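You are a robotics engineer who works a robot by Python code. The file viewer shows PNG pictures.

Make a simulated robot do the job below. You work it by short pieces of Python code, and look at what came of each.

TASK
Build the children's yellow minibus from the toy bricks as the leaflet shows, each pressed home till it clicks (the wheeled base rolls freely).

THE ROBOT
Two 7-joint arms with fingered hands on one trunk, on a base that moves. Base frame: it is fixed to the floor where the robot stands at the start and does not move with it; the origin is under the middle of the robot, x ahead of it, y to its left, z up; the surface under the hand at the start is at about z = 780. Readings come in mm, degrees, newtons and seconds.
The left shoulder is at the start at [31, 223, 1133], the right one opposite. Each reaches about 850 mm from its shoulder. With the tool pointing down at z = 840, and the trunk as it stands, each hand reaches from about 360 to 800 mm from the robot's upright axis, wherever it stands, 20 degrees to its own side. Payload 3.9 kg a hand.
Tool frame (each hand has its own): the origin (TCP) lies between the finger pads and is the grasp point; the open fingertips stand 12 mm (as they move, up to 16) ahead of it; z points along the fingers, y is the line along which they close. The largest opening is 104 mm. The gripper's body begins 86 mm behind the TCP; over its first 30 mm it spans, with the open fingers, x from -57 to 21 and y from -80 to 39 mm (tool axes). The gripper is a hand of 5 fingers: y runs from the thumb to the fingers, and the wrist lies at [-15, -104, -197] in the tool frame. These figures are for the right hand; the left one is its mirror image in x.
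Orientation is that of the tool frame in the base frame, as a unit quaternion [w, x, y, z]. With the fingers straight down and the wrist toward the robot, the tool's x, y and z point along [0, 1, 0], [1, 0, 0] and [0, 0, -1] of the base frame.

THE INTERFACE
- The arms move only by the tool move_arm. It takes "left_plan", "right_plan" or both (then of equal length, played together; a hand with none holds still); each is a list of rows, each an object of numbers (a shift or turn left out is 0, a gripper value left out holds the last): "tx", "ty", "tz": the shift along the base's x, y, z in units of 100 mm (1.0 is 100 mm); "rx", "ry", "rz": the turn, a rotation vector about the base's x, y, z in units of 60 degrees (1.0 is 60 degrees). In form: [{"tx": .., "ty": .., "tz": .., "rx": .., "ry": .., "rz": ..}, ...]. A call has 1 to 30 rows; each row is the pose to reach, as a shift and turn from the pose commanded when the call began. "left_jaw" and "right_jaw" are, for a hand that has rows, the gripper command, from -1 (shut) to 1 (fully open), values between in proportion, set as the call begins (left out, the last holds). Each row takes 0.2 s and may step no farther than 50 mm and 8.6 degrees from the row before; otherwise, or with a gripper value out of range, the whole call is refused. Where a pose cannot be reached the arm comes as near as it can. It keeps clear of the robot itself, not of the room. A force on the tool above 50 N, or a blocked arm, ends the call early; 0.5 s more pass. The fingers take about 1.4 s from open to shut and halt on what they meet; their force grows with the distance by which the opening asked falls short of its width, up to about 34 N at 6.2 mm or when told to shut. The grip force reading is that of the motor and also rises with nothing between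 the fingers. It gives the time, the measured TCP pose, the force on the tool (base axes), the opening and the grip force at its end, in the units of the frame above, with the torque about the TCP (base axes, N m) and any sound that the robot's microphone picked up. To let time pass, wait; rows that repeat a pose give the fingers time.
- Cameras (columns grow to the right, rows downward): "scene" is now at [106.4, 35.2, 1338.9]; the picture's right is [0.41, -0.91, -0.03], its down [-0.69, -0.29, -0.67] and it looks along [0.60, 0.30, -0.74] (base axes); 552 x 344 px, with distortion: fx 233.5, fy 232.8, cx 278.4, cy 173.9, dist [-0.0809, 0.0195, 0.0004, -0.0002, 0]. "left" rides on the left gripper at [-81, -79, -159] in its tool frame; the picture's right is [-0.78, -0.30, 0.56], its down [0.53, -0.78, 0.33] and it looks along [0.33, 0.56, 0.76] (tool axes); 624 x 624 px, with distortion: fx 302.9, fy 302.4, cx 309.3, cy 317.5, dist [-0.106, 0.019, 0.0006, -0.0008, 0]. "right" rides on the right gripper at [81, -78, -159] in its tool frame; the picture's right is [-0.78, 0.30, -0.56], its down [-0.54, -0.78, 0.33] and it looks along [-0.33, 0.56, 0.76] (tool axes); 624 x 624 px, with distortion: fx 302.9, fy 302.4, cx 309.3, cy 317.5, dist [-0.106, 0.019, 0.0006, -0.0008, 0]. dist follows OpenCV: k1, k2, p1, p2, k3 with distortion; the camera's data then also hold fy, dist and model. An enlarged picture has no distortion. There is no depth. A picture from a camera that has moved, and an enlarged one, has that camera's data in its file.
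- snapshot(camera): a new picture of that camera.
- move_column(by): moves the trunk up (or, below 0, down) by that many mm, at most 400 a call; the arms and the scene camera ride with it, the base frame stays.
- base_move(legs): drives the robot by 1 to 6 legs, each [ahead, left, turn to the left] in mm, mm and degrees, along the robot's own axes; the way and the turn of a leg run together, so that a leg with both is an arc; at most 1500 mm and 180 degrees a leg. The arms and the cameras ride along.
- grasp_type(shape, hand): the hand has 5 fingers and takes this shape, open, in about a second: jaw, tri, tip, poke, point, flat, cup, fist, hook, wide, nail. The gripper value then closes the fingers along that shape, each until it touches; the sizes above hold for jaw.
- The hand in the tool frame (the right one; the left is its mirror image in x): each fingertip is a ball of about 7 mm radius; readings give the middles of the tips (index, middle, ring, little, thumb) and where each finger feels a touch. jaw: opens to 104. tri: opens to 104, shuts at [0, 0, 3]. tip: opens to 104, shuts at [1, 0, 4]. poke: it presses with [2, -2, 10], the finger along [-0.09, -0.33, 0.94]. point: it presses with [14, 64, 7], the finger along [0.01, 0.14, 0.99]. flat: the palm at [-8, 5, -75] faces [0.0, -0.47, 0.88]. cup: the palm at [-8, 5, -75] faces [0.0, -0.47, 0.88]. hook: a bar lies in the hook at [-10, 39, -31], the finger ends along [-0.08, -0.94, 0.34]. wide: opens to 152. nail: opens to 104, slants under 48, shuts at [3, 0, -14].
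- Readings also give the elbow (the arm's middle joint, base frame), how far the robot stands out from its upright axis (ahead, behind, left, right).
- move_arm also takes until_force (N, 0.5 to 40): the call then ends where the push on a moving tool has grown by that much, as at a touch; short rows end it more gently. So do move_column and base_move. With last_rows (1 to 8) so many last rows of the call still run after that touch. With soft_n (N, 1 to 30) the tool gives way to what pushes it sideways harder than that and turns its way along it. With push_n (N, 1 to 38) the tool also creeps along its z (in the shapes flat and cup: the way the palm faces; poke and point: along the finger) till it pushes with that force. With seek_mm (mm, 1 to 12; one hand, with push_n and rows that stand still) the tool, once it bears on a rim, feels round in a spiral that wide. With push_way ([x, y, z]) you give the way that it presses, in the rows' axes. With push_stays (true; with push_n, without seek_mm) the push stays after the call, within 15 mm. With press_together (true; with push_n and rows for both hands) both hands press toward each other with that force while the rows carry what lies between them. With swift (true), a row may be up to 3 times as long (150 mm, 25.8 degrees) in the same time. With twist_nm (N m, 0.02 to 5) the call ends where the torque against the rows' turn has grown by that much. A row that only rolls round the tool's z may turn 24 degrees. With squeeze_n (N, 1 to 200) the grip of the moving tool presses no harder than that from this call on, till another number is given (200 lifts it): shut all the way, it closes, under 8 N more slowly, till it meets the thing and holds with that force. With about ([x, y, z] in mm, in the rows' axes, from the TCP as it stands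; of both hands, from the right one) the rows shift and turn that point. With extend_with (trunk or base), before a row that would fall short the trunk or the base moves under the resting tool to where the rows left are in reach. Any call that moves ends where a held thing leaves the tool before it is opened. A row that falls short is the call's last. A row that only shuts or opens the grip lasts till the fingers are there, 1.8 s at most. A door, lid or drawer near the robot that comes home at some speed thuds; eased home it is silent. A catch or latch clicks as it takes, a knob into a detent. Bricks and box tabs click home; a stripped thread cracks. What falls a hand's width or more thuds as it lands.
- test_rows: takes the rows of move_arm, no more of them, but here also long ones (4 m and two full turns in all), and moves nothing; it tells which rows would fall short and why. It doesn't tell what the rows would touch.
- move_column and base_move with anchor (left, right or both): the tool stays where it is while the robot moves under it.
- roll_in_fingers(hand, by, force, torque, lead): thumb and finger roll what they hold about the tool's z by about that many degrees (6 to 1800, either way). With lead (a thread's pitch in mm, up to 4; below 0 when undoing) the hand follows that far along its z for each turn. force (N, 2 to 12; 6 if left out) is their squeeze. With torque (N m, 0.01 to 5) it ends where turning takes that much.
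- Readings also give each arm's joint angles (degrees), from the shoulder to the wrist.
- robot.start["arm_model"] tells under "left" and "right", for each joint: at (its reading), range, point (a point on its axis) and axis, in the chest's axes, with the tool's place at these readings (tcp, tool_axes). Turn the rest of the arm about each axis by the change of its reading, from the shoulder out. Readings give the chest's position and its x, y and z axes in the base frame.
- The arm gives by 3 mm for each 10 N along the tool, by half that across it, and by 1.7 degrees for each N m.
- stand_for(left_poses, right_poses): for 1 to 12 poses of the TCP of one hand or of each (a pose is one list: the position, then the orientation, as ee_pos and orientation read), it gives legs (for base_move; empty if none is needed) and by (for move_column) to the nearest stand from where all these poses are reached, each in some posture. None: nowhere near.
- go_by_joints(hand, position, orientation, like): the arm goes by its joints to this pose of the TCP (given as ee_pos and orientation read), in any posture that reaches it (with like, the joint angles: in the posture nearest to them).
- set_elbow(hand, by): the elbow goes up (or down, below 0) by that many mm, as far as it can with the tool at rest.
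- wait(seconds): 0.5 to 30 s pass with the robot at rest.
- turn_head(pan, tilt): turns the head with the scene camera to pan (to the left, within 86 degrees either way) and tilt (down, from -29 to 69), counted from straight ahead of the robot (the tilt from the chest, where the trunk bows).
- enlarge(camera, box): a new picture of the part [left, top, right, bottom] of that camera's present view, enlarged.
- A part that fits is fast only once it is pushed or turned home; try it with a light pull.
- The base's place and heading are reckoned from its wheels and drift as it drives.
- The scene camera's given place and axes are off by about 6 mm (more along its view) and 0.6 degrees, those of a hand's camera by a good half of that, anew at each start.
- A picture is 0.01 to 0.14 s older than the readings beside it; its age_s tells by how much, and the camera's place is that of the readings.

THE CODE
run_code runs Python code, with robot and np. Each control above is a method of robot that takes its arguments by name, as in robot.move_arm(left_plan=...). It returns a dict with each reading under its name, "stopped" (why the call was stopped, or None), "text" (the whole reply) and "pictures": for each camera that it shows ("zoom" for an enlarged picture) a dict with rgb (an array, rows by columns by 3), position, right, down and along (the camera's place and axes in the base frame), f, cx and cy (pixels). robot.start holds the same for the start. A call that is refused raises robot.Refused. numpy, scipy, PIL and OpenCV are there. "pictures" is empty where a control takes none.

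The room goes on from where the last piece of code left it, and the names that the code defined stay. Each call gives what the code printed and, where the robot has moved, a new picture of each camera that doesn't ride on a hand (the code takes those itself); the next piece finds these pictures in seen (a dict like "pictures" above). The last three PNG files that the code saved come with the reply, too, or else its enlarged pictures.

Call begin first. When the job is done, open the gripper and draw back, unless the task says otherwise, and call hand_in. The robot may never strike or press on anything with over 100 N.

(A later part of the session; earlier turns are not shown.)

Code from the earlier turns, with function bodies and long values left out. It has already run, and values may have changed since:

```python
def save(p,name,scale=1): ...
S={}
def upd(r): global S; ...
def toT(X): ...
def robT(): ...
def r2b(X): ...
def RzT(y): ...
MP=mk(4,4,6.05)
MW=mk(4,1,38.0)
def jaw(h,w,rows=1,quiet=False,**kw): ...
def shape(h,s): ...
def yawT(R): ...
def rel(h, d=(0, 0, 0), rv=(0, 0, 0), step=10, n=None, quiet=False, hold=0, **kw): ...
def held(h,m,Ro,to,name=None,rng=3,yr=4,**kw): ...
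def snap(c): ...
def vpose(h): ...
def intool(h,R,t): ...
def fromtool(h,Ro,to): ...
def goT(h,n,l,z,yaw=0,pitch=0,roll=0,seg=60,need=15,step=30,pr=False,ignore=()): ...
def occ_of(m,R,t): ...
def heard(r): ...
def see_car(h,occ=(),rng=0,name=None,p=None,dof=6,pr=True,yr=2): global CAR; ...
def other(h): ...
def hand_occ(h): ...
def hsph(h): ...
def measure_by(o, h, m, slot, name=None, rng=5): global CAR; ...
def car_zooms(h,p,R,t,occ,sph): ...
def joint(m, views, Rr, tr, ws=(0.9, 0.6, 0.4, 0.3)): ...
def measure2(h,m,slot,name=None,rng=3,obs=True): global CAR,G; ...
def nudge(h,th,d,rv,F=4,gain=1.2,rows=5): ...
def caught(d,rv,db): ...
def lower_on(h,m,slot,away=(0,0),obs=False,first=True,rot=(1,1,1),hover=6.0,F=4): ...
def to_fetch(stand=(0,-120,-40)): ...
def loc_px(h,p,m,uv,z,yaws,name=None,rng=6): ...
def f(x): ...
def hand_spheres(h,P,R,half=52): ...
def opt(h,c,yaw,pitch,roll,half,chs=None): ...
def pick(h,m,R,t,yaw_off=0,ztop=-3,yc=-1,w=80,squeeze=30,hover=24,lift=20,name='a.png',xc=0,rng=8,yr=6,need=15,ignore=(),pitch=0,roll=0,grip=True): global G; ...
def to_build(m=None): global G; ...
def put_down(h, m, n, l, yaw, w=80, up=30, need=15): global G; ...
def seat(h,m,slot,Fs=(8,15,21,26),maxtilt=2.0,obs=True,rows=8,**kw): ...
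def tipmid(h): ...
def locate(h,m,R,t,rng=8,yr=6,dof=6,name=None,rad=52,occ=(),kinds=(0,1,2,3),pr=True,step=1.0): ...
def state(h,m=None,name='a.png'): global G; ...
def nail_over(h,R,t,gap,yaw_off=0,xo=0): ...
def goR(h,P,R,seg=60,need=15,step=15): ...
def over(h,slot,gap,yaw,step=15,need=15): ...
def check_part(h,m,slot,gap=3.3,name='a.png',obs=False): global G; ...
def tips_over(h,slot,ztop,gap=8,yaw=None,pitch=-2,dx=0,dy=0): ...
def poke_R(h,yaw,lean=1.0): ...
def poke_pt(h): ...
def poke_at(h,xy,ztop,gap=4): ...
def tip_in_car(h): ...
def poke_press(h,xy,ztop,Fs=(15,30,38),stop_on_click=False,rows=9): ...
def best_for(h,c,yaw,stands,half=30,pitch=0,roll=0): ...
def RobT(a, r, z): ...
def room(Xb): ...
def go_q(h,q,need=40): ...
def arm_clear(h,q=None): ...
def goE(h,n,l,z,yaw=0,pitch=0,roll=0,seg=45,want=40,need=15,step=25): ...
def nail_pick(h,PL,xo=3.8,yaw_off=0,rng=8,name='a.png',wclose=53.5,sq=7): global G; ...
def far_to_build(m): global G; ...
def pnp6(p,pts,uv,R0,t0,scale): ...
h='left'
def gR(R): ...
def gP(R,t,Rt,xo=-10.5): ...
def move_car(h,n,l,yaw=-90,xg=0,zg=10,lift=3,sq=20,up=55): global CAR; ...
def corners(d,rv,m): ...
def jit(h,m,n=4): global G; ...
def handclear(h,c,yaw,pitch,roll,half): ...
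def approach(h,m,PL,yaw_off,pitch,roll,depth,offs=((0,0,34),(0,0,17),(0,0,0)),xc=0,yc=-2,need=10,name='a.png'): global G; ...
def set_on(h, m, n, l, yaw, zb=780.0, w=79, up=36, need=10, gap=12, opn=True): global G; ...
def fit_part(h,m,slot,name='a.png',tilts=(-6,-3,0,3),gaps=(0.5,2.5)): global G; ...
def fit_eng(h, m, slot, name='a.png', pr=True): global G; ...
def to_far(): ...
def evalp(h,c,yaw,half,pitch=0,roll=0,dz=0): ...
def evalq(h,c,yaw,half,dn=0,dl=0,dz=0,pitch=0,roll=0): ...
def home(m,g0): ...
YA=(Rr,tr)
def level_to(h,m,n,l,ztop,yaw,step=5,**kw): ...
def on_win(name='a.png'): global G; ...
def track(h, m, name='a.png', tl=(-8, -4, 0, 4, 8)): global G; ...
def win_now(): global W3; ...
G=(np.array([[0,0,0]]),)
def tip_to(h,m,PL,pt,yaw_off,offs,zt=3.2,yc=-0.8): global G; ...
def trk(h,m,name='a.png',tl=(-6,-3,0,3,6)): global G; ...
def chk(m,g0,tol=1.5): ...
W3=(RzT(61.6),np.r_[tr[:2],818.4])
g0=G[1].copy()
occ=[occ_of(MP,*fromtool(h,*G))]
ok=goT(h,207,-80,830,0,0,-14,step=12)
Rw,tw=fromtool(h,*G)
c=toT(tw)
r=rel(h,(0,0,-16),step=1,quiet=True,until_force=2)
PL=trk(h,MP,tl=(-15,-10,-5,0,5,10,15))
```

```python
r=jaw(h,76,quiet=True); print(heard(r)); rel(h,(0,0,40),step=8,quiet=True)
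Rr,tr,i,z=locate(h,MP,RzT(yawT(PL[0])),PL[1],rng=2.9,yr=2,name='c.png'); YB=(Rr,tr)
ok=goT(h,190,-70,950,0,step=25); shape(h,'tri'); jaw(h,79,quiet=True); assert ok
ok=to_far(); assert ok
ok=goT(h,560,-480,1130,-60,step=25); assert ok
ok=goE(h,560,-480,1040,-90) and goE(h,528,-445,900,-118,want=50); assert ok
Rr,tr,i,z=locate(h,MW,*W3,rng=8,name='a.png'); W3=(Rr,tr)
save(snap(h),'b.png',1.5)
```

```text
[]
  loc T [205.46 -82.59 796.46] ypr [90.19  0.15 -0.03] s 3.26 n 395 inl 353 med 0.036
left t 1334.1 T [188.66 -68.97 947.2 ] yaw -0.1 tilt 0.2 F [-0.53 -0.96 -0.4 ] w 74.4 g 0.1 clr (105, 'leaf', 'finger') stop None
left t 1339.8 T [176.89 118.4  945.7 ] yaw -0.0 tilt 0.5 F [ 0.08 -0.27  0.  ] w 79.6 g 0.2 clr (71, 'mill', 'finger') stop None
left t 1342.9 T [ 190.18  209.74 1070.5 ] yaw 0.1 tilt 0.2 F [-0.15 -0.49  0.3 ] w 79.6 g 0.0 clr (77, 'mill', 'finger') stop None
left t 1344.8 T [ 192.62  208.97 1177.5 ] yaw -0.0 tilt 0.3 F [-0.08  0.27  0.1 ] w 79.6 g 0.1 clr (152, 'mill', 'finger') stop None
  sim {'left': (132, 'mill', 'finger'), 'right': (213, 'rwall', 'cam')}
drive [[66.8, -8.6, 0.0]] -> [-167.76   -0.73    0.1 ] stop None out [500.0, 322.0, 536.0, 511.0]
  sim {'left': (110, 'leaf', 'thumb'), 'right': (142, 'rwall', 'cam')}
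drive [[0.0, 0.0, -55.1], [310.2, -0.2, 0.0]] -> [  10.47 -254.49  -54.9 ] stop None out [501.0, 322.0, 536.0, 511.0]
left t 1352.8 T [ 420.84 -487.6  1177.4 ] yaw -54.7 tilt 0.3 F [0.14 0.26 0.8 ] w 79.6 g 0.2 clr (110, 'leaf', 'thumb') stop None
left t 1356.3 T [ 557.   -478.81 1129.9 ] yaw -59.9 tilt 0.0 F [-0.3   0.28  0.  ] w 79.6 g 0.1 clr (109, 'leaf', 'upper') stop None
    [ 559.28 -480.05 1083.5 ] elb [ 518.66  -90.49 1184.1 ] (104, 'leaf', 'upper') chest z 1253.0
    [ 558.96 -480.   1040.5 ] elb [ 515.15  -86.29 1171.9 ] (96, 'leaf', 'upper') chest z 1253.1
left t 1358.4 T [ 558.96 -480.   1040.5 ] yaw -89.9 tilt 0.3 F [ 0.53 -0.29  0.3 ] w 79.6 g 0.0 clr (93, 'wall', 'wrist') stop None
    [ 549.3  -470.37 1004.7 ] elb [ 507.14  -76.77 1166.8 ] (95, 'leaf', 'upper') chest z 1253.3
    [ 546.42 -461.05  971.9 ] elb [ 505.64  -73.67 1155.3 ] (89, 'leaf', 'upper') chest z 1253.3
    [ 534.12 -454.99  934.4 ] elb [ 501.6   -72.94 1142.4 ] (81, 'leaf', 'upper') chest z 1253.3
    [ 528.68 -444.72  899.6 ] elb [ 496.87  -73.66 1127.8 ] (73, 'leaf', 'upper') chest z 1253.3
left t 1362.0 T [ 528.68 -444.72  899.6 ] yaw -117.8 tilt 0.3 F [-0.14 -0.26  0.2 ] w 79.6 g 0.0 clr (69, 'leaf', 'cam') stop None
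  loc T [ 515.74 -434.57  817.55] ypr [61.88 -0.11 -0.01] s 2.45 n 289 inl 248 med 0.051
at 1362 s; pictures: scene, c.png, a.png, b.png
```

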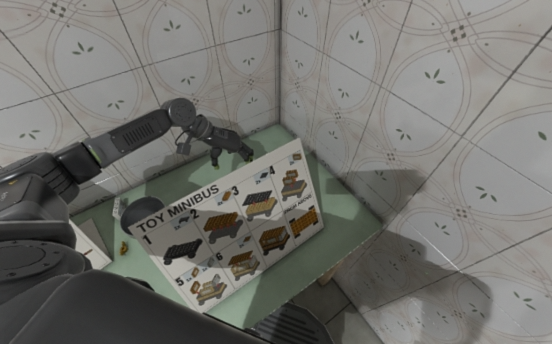

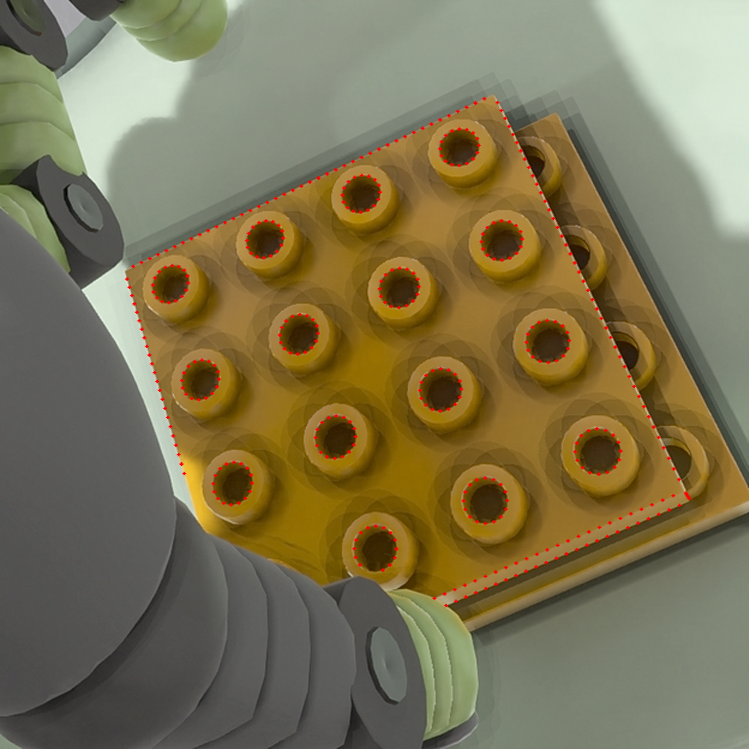

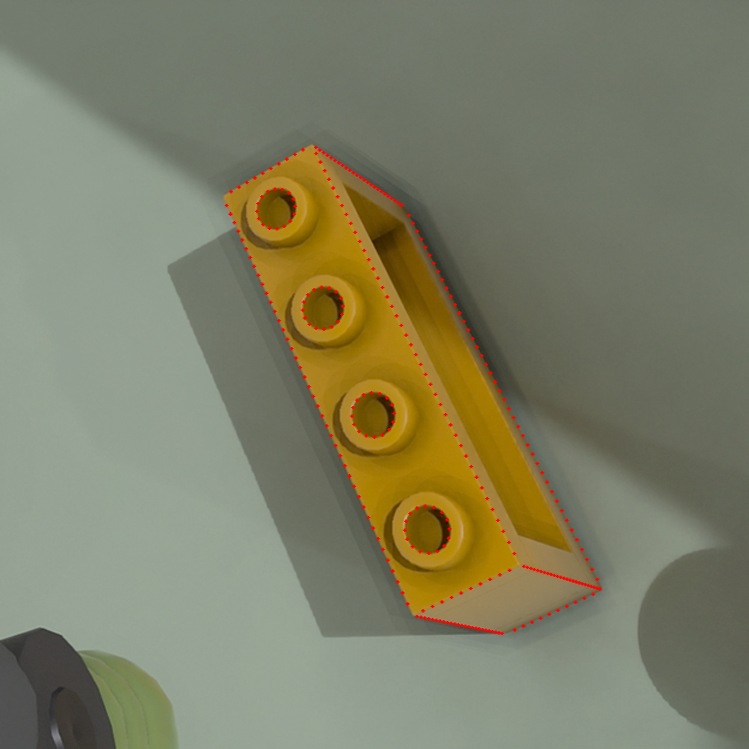

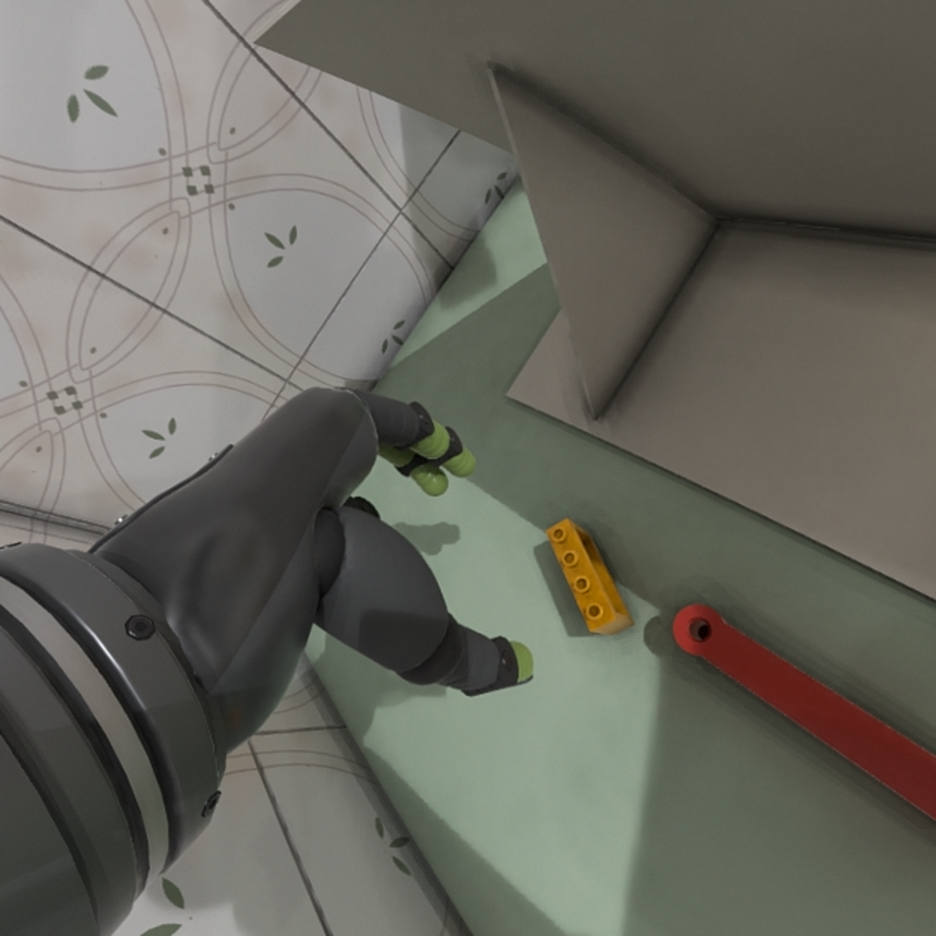

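```python
ok=goE(h,517,-436,850,-118,want=50); assert ok
PL=approach(h,MW,W3,-180,0,0,9,offs=((0,0,24),(0,0,8),(0,0,0)),yc=-2.5)
if PL:
    jaw(h,0,squeeze_n=10,rows=2,quiet=True); trk(h,MW,tl=(-3,0,3))
    rel(h,(0,0,6),step=2,quiet=True,hold=1); trk(h,MW,tl=(-3,0,3))
    jaw(h,0,squeeze_n=20,rows=3,quiet=True); trk(h,MW,tl=(-3,0,3))
```

```text
[ 524.39 -441.12  875.1 ] elb [ 494.01  -71.18 1120.8 ] (69, 'leaf', 'upper') chest z 1253.3
    [ 516.53 -435.9   849.9 ] elb [ 488.79  -73.22 1113.9 ] (63, 'leaf', 'upper') chest z 1253.3
left t 1363.5 T [ 516.53 -435.9   849.9 ] yaw -118.4 tilt 0.3 F [-0.59 -0.25 -0.6 ] w 79.6 g 0.1 clr (41, 'redbar', 'thumb') stop None
  loc T [ 514.69 -436.75  818.02] ypr [61.79 -0.1  -0.08] s 2.25 n 275 inl 246 med 0.047
   grip point in tool [ 1.4  -2.34 28.01] (30, 'redbar', 'thumb') (60, 'leaf', 'upper')
  loc T [ 514.87 -435.67  817.41] ypr [61.78 -0.04  0.03] s 2.33 n 270 inl 238 med 0.038
   grip point in tool [-0.17 -1.26 10.2 ] (23, 'redbar', 'thumb') (54, 'leaf', 'upper')
  loc T [ 515.36 -435.38  818.19] ypr [61.92 -0.15 -0.1 ] s 2.42 n 245 inl 215 med 0.041
   grip point in tool [ 0.64 -3.57  3.52] (19, 'redbar', 'thumb') (49, 'leaf', 'upper')
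   T [ 517.22 -434.77  815.37] ypr [63.46  0.92  1.98] tool [ 2.01 -4.92 -2.21] [-178.29    0.97    1.78] 122 147 | w 55.8 g 10.0 contacts on part [[-37.8, 10.2, -5.8], [-37.8, -6.0, -6.8], [25.0, 2.1, -5.3]]
   T [ 517.81 -435.69  819.84] ypr [62.62  3.07  2.69] tool [ 2.36 -4.89 -2.23] [-179.08    3.02    2.59] 126 144 | w 54.0 g 9.7 contacts on part [[-36.0, 8.5, -8.8], [-37.2, -6.7, -8.9], [26.2, 1.4, -3.7]]
   T [ 518.49 -436.62  818.62] ypr [61.37  4.26  1.77] tool [ 3.54 -4.27 -1.15] [179.65   4.22   1.65] 123 150 | w 52.5 g 19.9 contacts on part [[-36.3, 9.0, -12.8], [-36.2, -5.9, -8.0], [27.1, 2.4, -2.3]]
at 1370 s; pictures: scene, a.png
```

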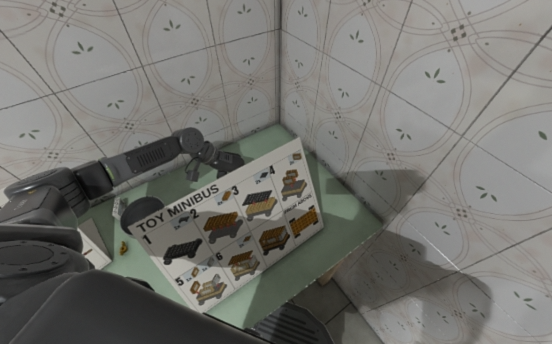

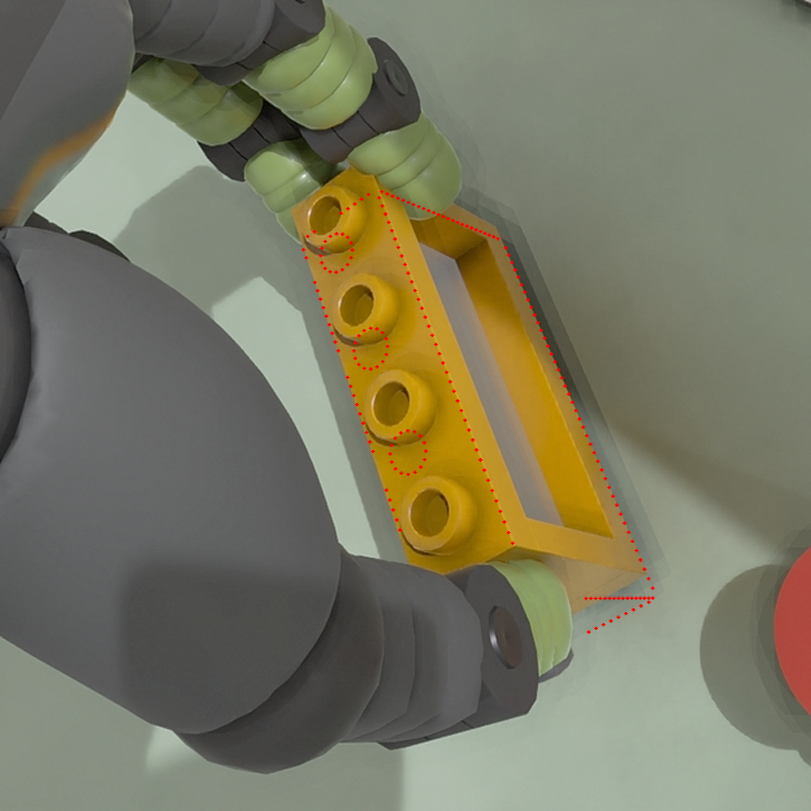

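```python
G=intool(h,*PL); G=(G[0],G[1]+[0,5,0]); G=held(h,MW,*G,rng=2.9,yr=4); trk(h,MW,tl=(-3,0,3)); print(S['left_fingertips'])
```

```text
held: t [ 2.7   3.93 -0.4 ] ypr [-175.04   -0.02    1.04] n 105 inl 69 med 0.109
   T [ 514.39 -439.81  822.75] ypr [63.21 -0.27  0.73] tool [ 1.43  0.48 -5.26] [-178.49   -0.31    0.61] 176 211 | w 52.5 g 19.9 contacts on part [[-32.2, 8.1, -13.9], [-32.3, -6.8, -9.3], [31.5, -0.7, -8.5]]
[[-8.8, 31.3, 3.4], [9.2, 37.2, 4.5], [25.4, -3.6, -65.2], [37.4, -6.8, -70.6], [0.4, -35.1, 2.8]]
at 1370 s; pictures: a.png
```

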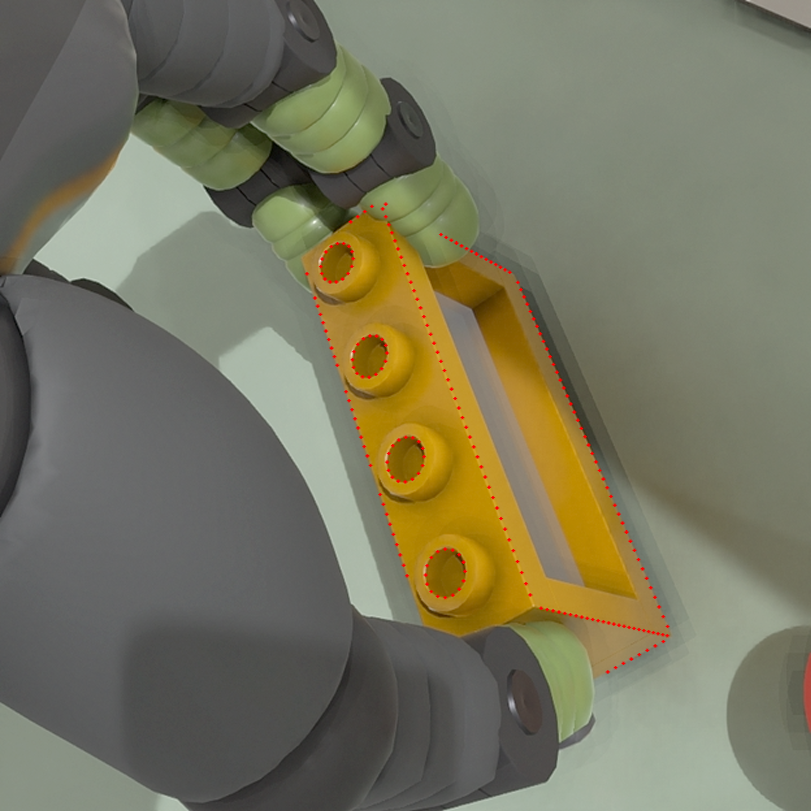

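```python
rel(h,(0,0,-7),step=1,until_force=2,quiet=True); PL=trk(h,MW,tl=(-2,0,2))
jaw(h,76,quiet=True); G=held(h,MW,*G,rng=2.9); PL=fromtool(h,*G); PL=(RzT(yawT(PL[0])),PL[1]); print(S['left_fingertips'])
for k in range(3):
    PL=approach(h,MW,PL,-180,0,0,9,offs=((0,0,0),),yc=-1.0,xc=-0.3)
    if abs((G[1]+G[0]@[0,0,-9])[0]+0.3)<0.5: break
jaw(h,0,squeeze_n=8,rows=2,quiet=True); G=held(h,MW,*G,rng=2.9); trk(h,MW,tl=(-3,0,3)); print(S['left_fingertips'])
```

```text
left t 1371.9 T [ 512.93 -437.47  813.  ] yaw -118.4 tilt 0.2 F [ 0.22 -0.01  0.7 ] w 50.6 g 19.8 clr (26, 'redbar', 'thumb') stop stopped in row 7 (left hand): the force on the tool changed by as much as was asked; the commanded pose now lies on the row's line, as far along as the tool got
   >> left_touch: [[-6.7, 32.4, 8.6], [9.3, 33.4, 4.1], -, -, [-0.1, -30.8, 2.6]]
   T [ 514.15 -438.75  817.78] ypr [63.47 -0.47  0.38] tool [ 1.1   0.59 -5.65] [-178.2    -0.49    0.25] 179 210 | w 50.6 g 19.8 contacts on part [[-31.7, 8.7, -14.0], [-33.1, -7.2, -9.4], [31.3, 0.2, -8.5]]
  held: t [ 1.24  0.74 -5.56] ypr [-175.73   -0.06   -0.3 ] n 281 inl 244 med 0.037
[[-8.9, 45.3, 3.6], [8.2, 45.2, 3.9], [24.7, -6.1, -58.0], [36.4, -7.5, -64.7], [0.2, -46.3, 3.1]]
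  loc T [ 514.5  -439.51  816.87] ypr [66.06 -0.18 -0.18] s 2.24 n 252 inl 234 med 0.037
   grip point in tool [-0.13 -0.39  4.25] (19, 'redbar', 'thumb') (52, 'leaf', 'upper')
  held: t [-0.4  -0.55 -4.92] ypr [179.55  -0.36  -0.37] n 230 inl 200 med 0.043
   T [ 514.27 -439.87  816.82] ypr [65.58 -0.18 -0.5 ] tool [-0.4  -0.54 -4.94] [179.54  -0.35  -0.4 ] 195 224 | w 58.5 g 7.9 contacts on part [[-32.4, 8.7, -8.6], [-33.0, -6.1, -9.2], [31.0, -0.3, -7.3]]
[[-8.8, 36.9, 3.3], [8.4, 36.7, 3.3], [24.3, -7.0, -58.9], [34.9, -7.9, -65.1], [0.0, -37.2, 3.1]]
at 1376 s; pictures: scene, a.png
```

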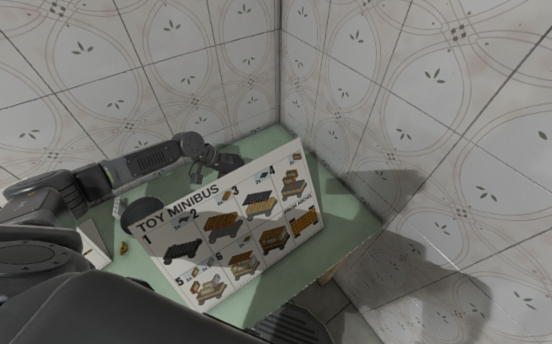

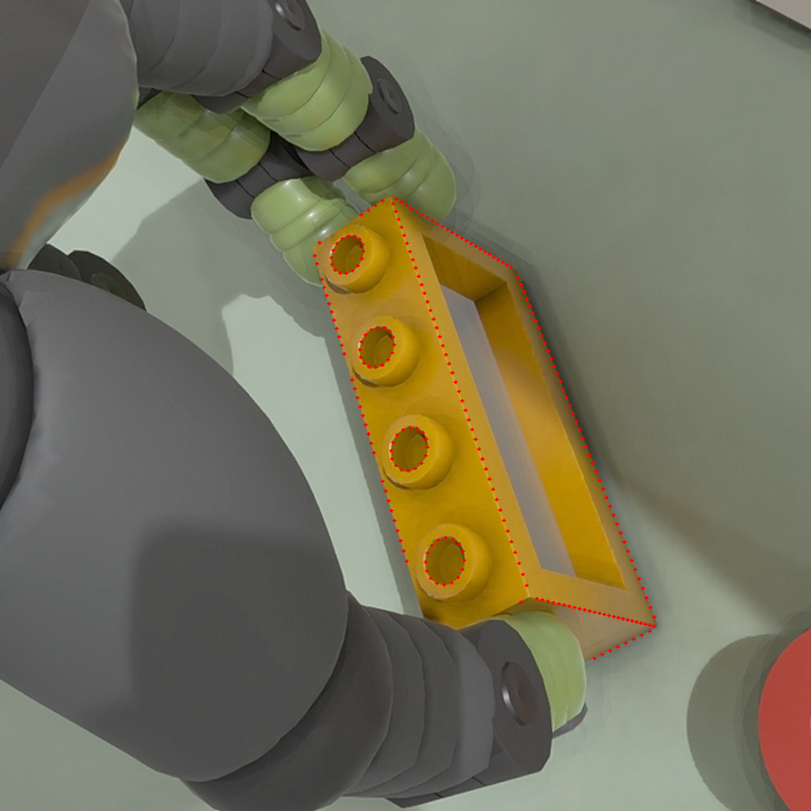

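```python
rel(h,(0,0,5),step=2,quiet=True,hold=1)
for sq in (14,20,26):
    jaw(h,0,squeeze_n=sq,rows=4,quiet=True); G=held(h,MW,*G,rng=2.9,name='a.png'); print('    ',S['left_grip_width'],S['left_gripper_force'],S['left_fingertips'][:2],S['left_fingertips'][4])
for k in range(5):
    upd(robot.wait(seconds=1.5)); G=held(h,MW,*G,rng=2.9,name='a.png'); print('    ',S['left_grip_width'],S['left_gripper_force'],S['left_fingertips'][:2],S['left_fingertips'][4])
```

```text
held: t [-0.41 -0.69 -4.73] ypr [178.6   -0.21  -0.92] n 233 inl 192 med 0.039
     56.8 14.1 [[-9.2, 35.4, 4.4], [8.6, 35.7, 4.1]] [0.0, -37.2, 3.1]
  held: t [ 0.92 -1.73 -2.61] ypr [173.66   2.78  -0.66] n 140 inl 126 med 0.05
     49.1 19.6 [[-10.8, 38.5, 5.1], [9.8, 26.5, 2.8]] [1.4, -32.0, 3.2]
  held: t [ 0.19 -2.26 -2.42] ypr [174.64   3.02  -2.65] n 143 inl 125 med 0.033
     45.7 26.3 [[-9.6, 39.5, 4.4], [8.5, 23.6, 1.5]] [1.6, -32.0, 3.0]
  held: t [-0.11 -1.73 -2.46] ypr [174.79   3.59  -2.17] n 149 inl 129 med 0.048
     45.1 26.2 [[-9.7, 39.8, 3.5], [8.5, 23.6, 1.5]] [0.4, -32.4, 2.5]
  held: t [-0.01 -1.38 -2.23] ypr [175.54   3.22  -1.88] n 149 inl 131 med 0.043
     45.1 26.2 [[-8.7, 40.0, 4.4], [10.2, 24.5, 2.5]] [0.0, -31.0, 2.9]
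  held: t [ 0.15 -1.11 -1.89] ypr [175.57   3.27  -1.83] n 145 inl 128 med 0.053
     45.1 25.6 [[-8.7, 40.0, 4.4], [10.2, 24.5, 2.5]] [0.0, -31.0, 2.9]
  held: t [ 0.01 -1.17 -2.21] ypr [175.01   3.08  -2.44] n 149 inl 132 med 0.045
     44.2 25.7 [[-8.7, 40.0, 4.4], [9.0, 24.9, 2.1]] [0.0, -31.0, 2.9]
  held: t [-0.1  -1.29 -2.48] ypr [175.14   2.77  -2.46] n 144 inl 127 med 0.035
     44.2 26.6 [[-8.7, 40.0, 4.4], [9.0, 24.9, 2.1]] [0.0, -31.0, 2.9]
at 1387 s; pictures: scene, a.png
```

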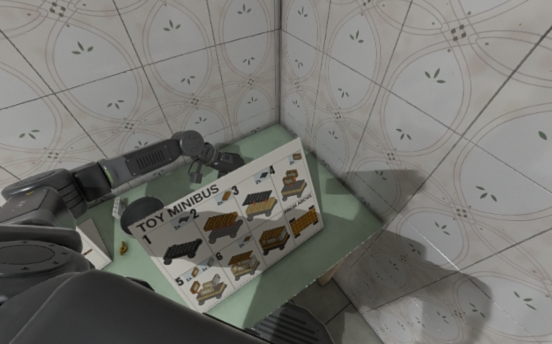

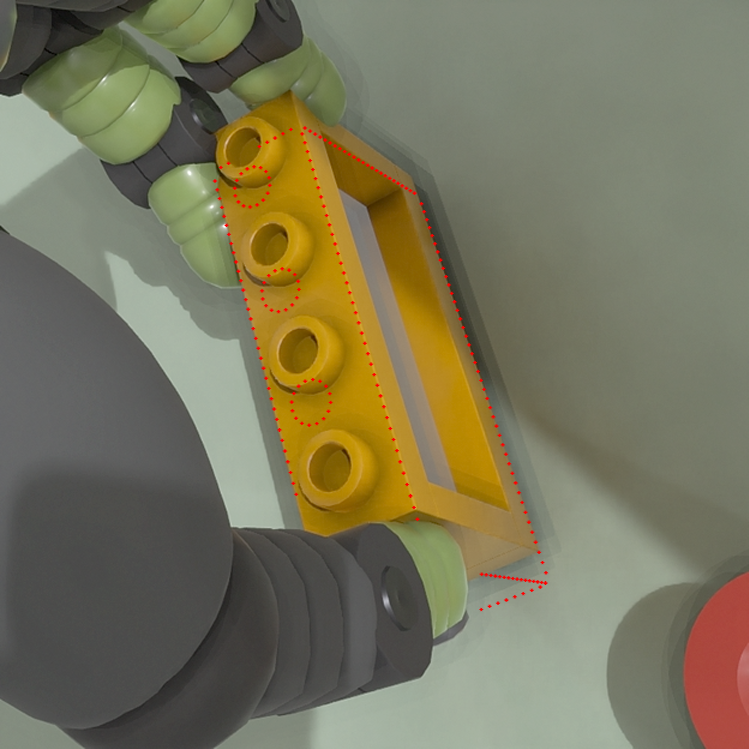

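```python
jaw(h,0,squeeze_n=8,rows=4,quiet=True)
G=(G[0],G[1]+[0,6,-2.5]); trk(h,MW,tl=(-3,0,3)); print(S['left_fingertips'])
```

```text
T [ 511.01 -444.71  820.52] ypr [61.46 -0.41 -2.45] tool [-1.58  4.98 -3.41] [175.48  -0.66  -2.27] 189 219 | w 51.1 g 8.3 contacts on part [[-32.1, 5.0, -7.7], [-24.7, -6.2, -4.7], [32.5, 1.2, -6.3]]
[[-10.0, 40.5, 3.2], [9.5, 27.1, 4.2], [25.4, -3.8, -66.0], [36.9, -6.0, -70.6], [0.6, -31.6, 3.0]]
at 1388 s; pictures: scene, a.png
```

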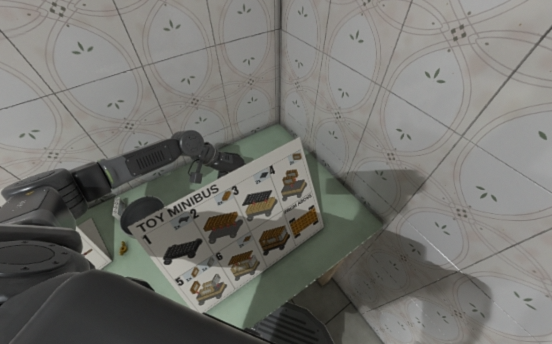

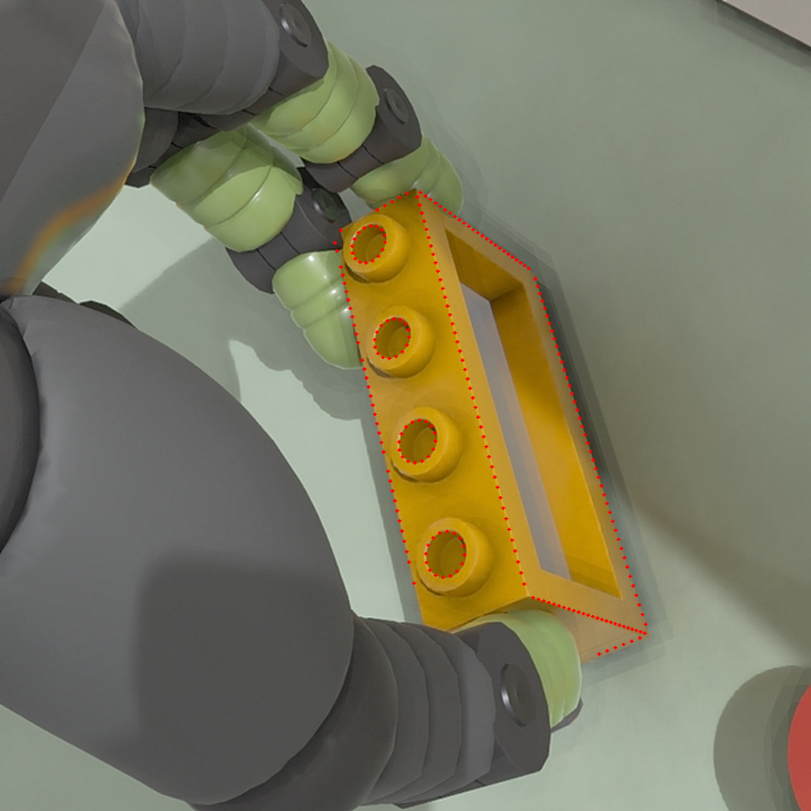

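```python
Rw,tw=fromtool(h,*G); c=toT(tw)
r=level_to(h,MW,c[0],c[1],c[2]+0.5,yawT(Rw)); rel(h,(0,0,-6),step=0.8,until_force=1.5,quiet=True); PL=trk(h,MW,tl=(-2,0,2))
jaw(h,78,quiet=True); G=held(h,MW,*G,rng=2.9,yr=8); PL=trk(h,MW,tl=(-2,0,2)); PL=(RzT(yawT(PL[0])),PL[1])
```

```text
left t 1390.9 T [ 514.15 -439.62  813.5 ] yaw -114.0 tilt 2.1 F [0.41 0.12 0.4 ] w 52.0 g 7.7 clr (26, 'redbar', 'thumb') stop stopped in row 8 (left hand): the force on the tool changed by as much as was asked; the commanded pose now lies on the row's line, as far along as the tool got
   >> left_touch: [[-8.7, 35.5, 4.3], [3.3, 31.6, 0.5], -, -, [-1.3, -26.7, 3.5]]
   T [ 509.51 -443.01  817.3 ] ypr [62.51 -0.21 -1.32] tool [-2.66  3.87 -4.9 ] [176.62  -0.73  -3.37] 194 237 | w 52.0 g 7.7 contacts on part [[-32.0, 4.7, -8.5], [-27.4, -7.3, -5.5], [30.5, 1.0, -8.7]]
  held: t [-3.24  4.72 -4.78] ypr [174.27  -0.58  -2.2 ] n 276 inl 240 med 0.045
   T [ 509.13 -443.3   816.95] ypr [60.16 -0.04 -0.22] tool [-3.24  4.72 -4.79] [174.28  -0.58  -2.24] 242 276 | w 80.2 g 0.1 contacts on part None
at 1392 s; pictures: scene, a.png
```

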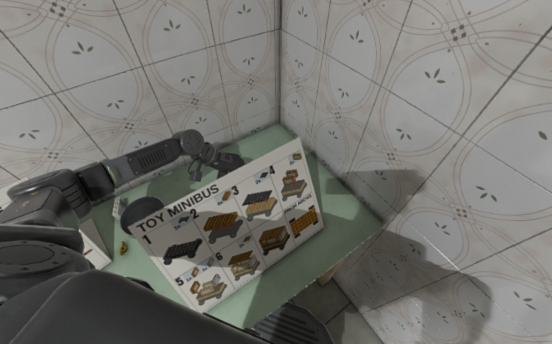

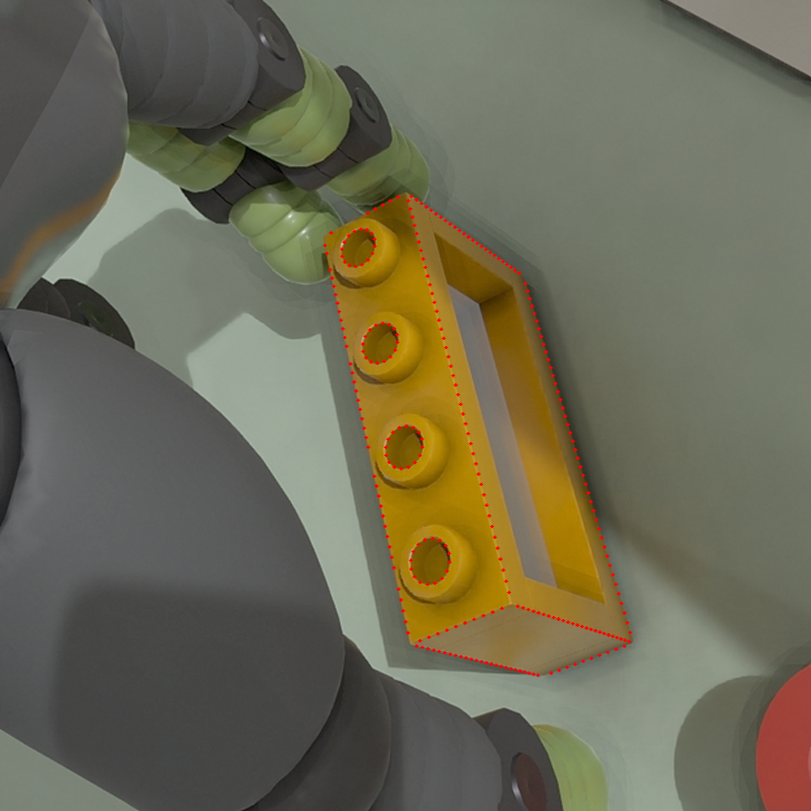

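```python
rel(h,(-1,-3,36),step=7,quiet=True,until_force=2.5); shape(h,'tip'); jaw(h,77,quiet=True)
PL=approach(h,MW,PL,-180,0,0,9,offs=((0,0,26),(0,0,8),(0,0,0)),yc=-1.2,xc=1.3)
for k in range(2):
    if abs((G[1]+G[0]@[0,0,-9])[0]-1.3)<0.5: break
    PL=approach(h,MW,PL,-180,0,0,9,offs=((0,0,0),),yc=-1.2,xc=1.3)
jaw(h,0,squeeze_n=10,rows=2,quiet=True); trk(h,MW,tl=(-3,0,3))
rel(h,(0,0,5),step=2,quiet=True,hold=1); trk(h,MW,tl=(-3,0,3))
for sq in (18,26):
    jaw(h,0,squeeze_n=sq,rows=4,quiet=True); trk(h,MW,tl=(-3,0,3))
```

```text
loc T [ 509.35 -443.42  817.97] ypr [60.25 -0.11 -0.13] s 2.29 n 278 inl 246 med 0.041
   grip point in tool [ 0.45 -1.95 28.98] (34, 'redbar', 'thumb') (54, 'leaf', 'upper')
  loc T [ 509.01 -443.26  817.03] ypr [60.25 -0.09 -0.12] s 2.38 n 272 inl 235 med 0.043
   grip point in tool [ 1.22 -0.17 12.51] (25, 'redbar', 'thumb') (47, 'leaf', 'upper')
  loc T [ 508.99 -444.4   818.05] ypr [60.2  -0.11 -0.22] s 2.42 n 255 inl 220 med 0.037
   grip point in tool [ 0.73 -1.55  2.52] (22, 'redbar', 'thumb') (43, 'leaf', 'upper')
  loc T [ 508.31 -443.28  817.2 ] ypr [60.18 -0.17 -0.14] s 2.27 n 266 inl 226 med 0.042
   grip point in tool [ 1.54 -0.51  3.74] (23, 'redbar', 'thumb') (44, 'leaf', 'upper')
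   T [ 507.61 -444.38  817.76] ypr [60.35 -0.04 -0.2 ] tool [ 1.47  0.73 -5.71] [-179.68    0.03   -0.29] 195 221 | w 58.7 g 9.9 contacts on part [[-31.9, 1.4, -9.5], [30.3, 2.1, -8.0]]
   T [ 508.18 -443.54  823.32] ypr [60.26  0.3  -0.08] tool [ 1.66  0.81 -5.19] [-179.72    0.35   -0.15] 193 237 | w 58.5 g 9.9 contacts on part [[-31.6, 1.1, -10.0], [31.2, 1.4, -7.7]]
   T [ 508.4  -444.06  823.08] ypr [59.98  0.08 -0.55] tool [ 2.19  0.99 -5.17] [-179.98    0.13   -0.64] 191 235 | w 56.9 g 18.1 contacts on part [[-31.9, 1.6, -9.3], [31.6, 0.6, -8.3]]
   T [ 508.17 -444.29  823.02] ypr [60.16  0.14 -0.7 ] tool [ 2.22  1.29 -5.12] [-179.8     0.19   -0.79] 189 234 | w 53.3 g 26.0 contacts on part [[-32.1, 2.9, -9.6], [32.0, 1.2, -7.2]]
at 1405 s; pictures: scene, a.png
```

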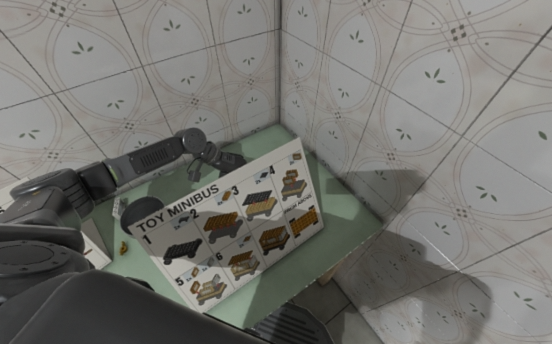

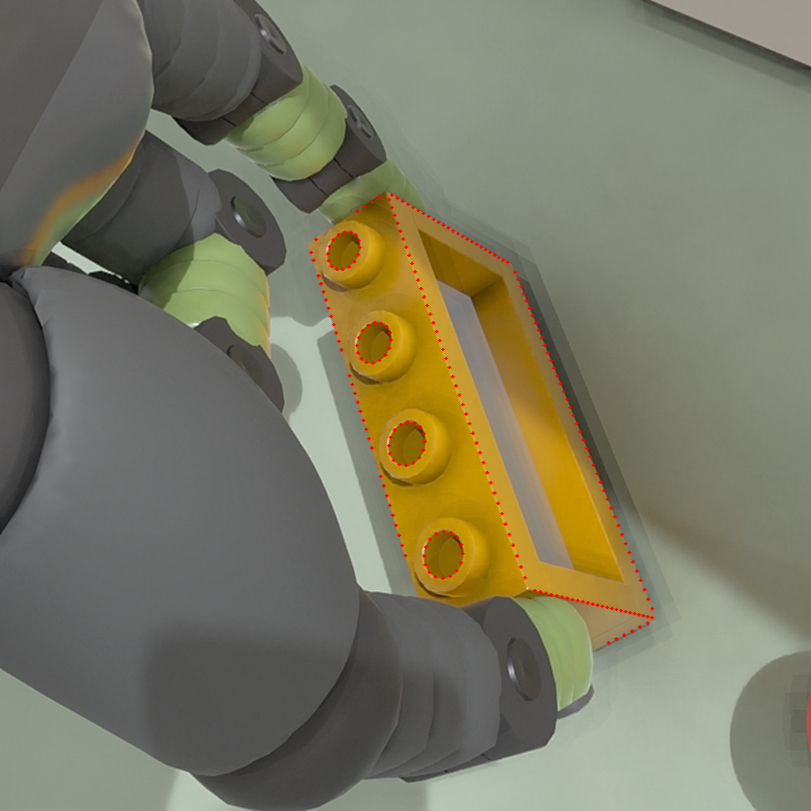

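```python
jaw(h,0,squeeze_n=18,rows=3,quiet=True); rel(h,(0,0,40),step=8,quiet=True,until_force=3); trk(h,MW,tl=(-3,0,3)); g0=G[1].copy()
ok=goE(h,560,-470,900,-105,step=15) and chk(MW,g0) and goE(h,565,-500,1000,-70,step=18) and chk(MW,g0) and goE(h,540,-500,1160,-55,step=20) and chk(MW,g0)
o=robT(); c=toT(r2b([430,200,1180]))
ok=ok and goT(h,*c,o[2],step=20) and chk(MW,g0)
ok=ok and home(MW,g0); print(ok)
ok=ok and goT(h,205,130,935,-2,step=18) and chk(MW,g0)
see_car(h,occ=[occ_of(MW,*fromtool(h,*G))],rng=7,name='b.png')
```

```text
T [ 509.3  -445.04  863.05] ypr [61.03  0.07 -0.32] tool [ 1.85  0.63 -5.29] [-178.99    0.05   -0.44] 197 239 | w 54.9 g 17.9 contacts on part [[-32.1, 3.0, -8.8], [32.0, 0.9, -7.9]]
    [ 534.27 -457.01  879.9 ] elb [ 493.45  -77.83 1117.2 ] (63, 'leaf', 'upper') chest z 1252.6
    [ 559.71 -468.43  899.6 ] elb [ 501.24  -89.62 1125.6 ] (67, 'leaf', 'upper') chest z 1253.3
left t 1410.3 T [ 559.71 -468.43  899.6 ] yaw -105.0 tilt 0.1 F [-0.45  0.02 -0.2 ] w 54.8 g 18.2 clr (67, 'leaf', 'upper') stop None
   >> left_touch: [[-0.6, 33.5, 3.7], -, -, -, [-0.1, -30.8, 3.1]]
   T [ 560.93 -471.54  904.05] ypr [75.65 -0.17 -0.56] tool [ 2.07  0.67 -5.27] [-179.3     0.02   -0.53] 182 235 | w 54.8 g 18.2 contacts on part [[-32.8, 3.2, -9.0], [31.5, 1.9, -8.3]]
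    [ 562.75 -480.59  932.3 ] elb [ 504.55  -84.82 1139.7 ] (76, 'leaf', 'upper') chest z 1253.3
    [ 564.02 -488.47  967.5 ] elb [ 505.26  -87.49 1148.9 ] (81, 'leaf', 'upper') chest z 1253.3
    [ 564.46 -500.56 1000.5 ] elb [ 510.37 -101.68 1152.1 ] (81, 'leaf', 'upper') chest z 1253.3
left t 1412.9 T [ 564.46 -500.56 1000.5 ] yaw -70.0 tilt 0.4 F [ 0.92  0.64 -0.1 ] w 55.4 g 18.3 clr (81, 'leaf', 'upper') stop None
   >> left_touch: [[0.7, 32.9, 4.4], -, -, -, [0.0, -30.5, 3.1]]
   T [ 566.89 -499.59 1004.94] ypr [110.    -0.21  -0.36] tool [ 1.74  0.88 -4.95] [-179.81    0.02   -0.09] 199 235 | w 55.4 g 18.3 contacts on part [[-32.0, 1.2, -9.4], [31.4, 1.7, -8.0]]
    [ 557.39 -499.32 1039.9 ] elb [ 513.   -105.63 1163.4 ] (87, 'leaf', 'upper') chest z 1253.3
    [ 550.74 -500.23 1080.3 ] elb [ 518.99 -119.06 1171.7 ] (92, 'leaf', 'upper') chest z 1253.3
    [ 548.09 -501.52 1120.2 ] elb [ 523.28 -128.7  1191.  ] (101, 'leaf', 'upper') chest z 1252.8
    [ 539.12 -498.55 1159.5 ] elb [ 522.69 -146.85 1205.2 ] (109, 'leaf', 'upper') chest z 1252.8
left t 1417.3 T [ 539.12 -498.55 1159.5 ] yaw -55.1 tilt 0.3 F [-0.6  -0.47  0.7 ] w 54.9 g 17.3 clr (109, 'leaf', 'upper') stop None
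   >> left_touch: [[-0.4, 32.6, 4.0], -, -, -, [-0.5, -31.0, 2.7]]
   T [ 542.09 -500.53 1164.6 ] ypr [125.2   -0.23  -0.26] tool [ 1.67  0.86 -5.07] [-179.73   -0.18   -0.06] 227 237 | w 54.9 g 17.3 contacts on part [[-31.8, 2.2, -9.0], [31.8, 2.0, -7.9]]
left t 1420.1 T [ 420.86 -491.94 1178.9 ] yaw -54.6 tilt 0.3 F [-0.03  0.36  0.6 ] w 54.9 g 17.7 clr (112, 'leaf', 'thumb') stop None
   >> left_touch: [[-0.1, 32.9, 4.4], -, -, -, [-0.6, -30.5, 2.9]]
   T [ 423.31 -491.43 1184.38] ypr [125.03  -0.28  -0.07] tool [ 1.92  0.9  -5.1 ] [179.68  -0.15  -0.3 ] 227 233 | w 54.9 g 17.7 contacts on part [[-32.0, 1.9, -9.4], [31.4, 2.7, -8.1]]
  sim {'left': (112, 'leaf', 'thumb'), 'right': (138, 'rwall', 'cam')}
drive [[-327.6, -14.8, 0.0], [0.0, 0.0, 54.9]] -> [-193.89   12.55   -0.2 ] stop None out [486.0, 323.0, 537.0, 511.0]
   T [ 242.02  204.67 1184.59] ypr [179.89  -0.05   0.37] tool [ 1.66  0.95 -5.13] [-179.64   -0.11    0.  ] 223 231 | w 54.9 g 18.0 contacts on part [[-31.5, 2.3, -8.8], [31.4, 1.4, -7.9]]
  sim {'left': (136, 'mill', 'finger'), 'right': (219, 'rwall', 'cam')}
drive [[-46.1, -2.7, 0.0]] -> [-237.86    9.49   -0.4 ] stop None out [484.0, 324.0, 536.0, 511.0]
   T [ 195.75  205.02 1183.79] ypr [179.4   -0.22  -0.07] tool [ 1.91  0.93 -5.28] [179.71  -0.19  -0.31] 221 234 | w 55.0 g 17.8 contacts on part [[-32.1, 2.1, -8.8], [31.4, 1.9, -8.0]]
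left t 1429.8 T [ 184.91  101.81 1122.8 ] yaw 0.1 tilt 0.3 F [ 0.24 -0.81 -0.9 ] w 55.0 g 18.3 clr (126, 'mill', 'finger') stop None
   >> left_touch: [[0.4, 33.0, 4.1], -, -, -, [-0.3, -30.1, 2.7]]
left t 1431.7 T [ 184.86   99.44 1012.7 ] yaw 0.1 tilt 0.2 F [ 0.14  0.04 -0.4 ] w 55.0 g 18.0 clr (81, 'mill', 'finger') stop None
   >> left_touch: [[0.0, 32.6, 4.3], -, -, -, [0.2, -30.8, 2.9]]
   T [ 185.44  102.5  1017.36] ypr [-179.58   -0.12   -0.02] tool [ 1.61  0.89 -5.28] [-179.77   -0.16   -0.15] 232 238 | w 55.0 g 18.0 contacts on part [[-31.7, 1.8, -9.5], [31.7, 1.3, -8.3]]
True
left t 1434.3 T [204.36 132.55 935.7 ] yaw -2.1 tilt 0.3 F [-0.15  0.77  0.  ] w 55.2 g 17.8 clr (44, 'mill', 'finger') stop None
   >> left_touch: [[0.1, 33.1, 3.4], -, -, -, [-0.7, -29.4, 2.7]]
   T [207.13 132.97 941.  ] ypr [177.91  -0.41  -0.33] tool [ 1.63  0.96 -5.2 ] [-179.77   -0.12   -0.12] 236 238 | w 55.2 g 17.8 contacts on part [[-32.1, 1.7, -8.5], [30.4, 2.2, -8.0]]
  car T [222.42  73.9  811.88] ypr [-92.34   0.14   0.1 ] n 2386 inl 1770 med 0.082
at 1434 s; pictures: scene, a.png, b.png
```

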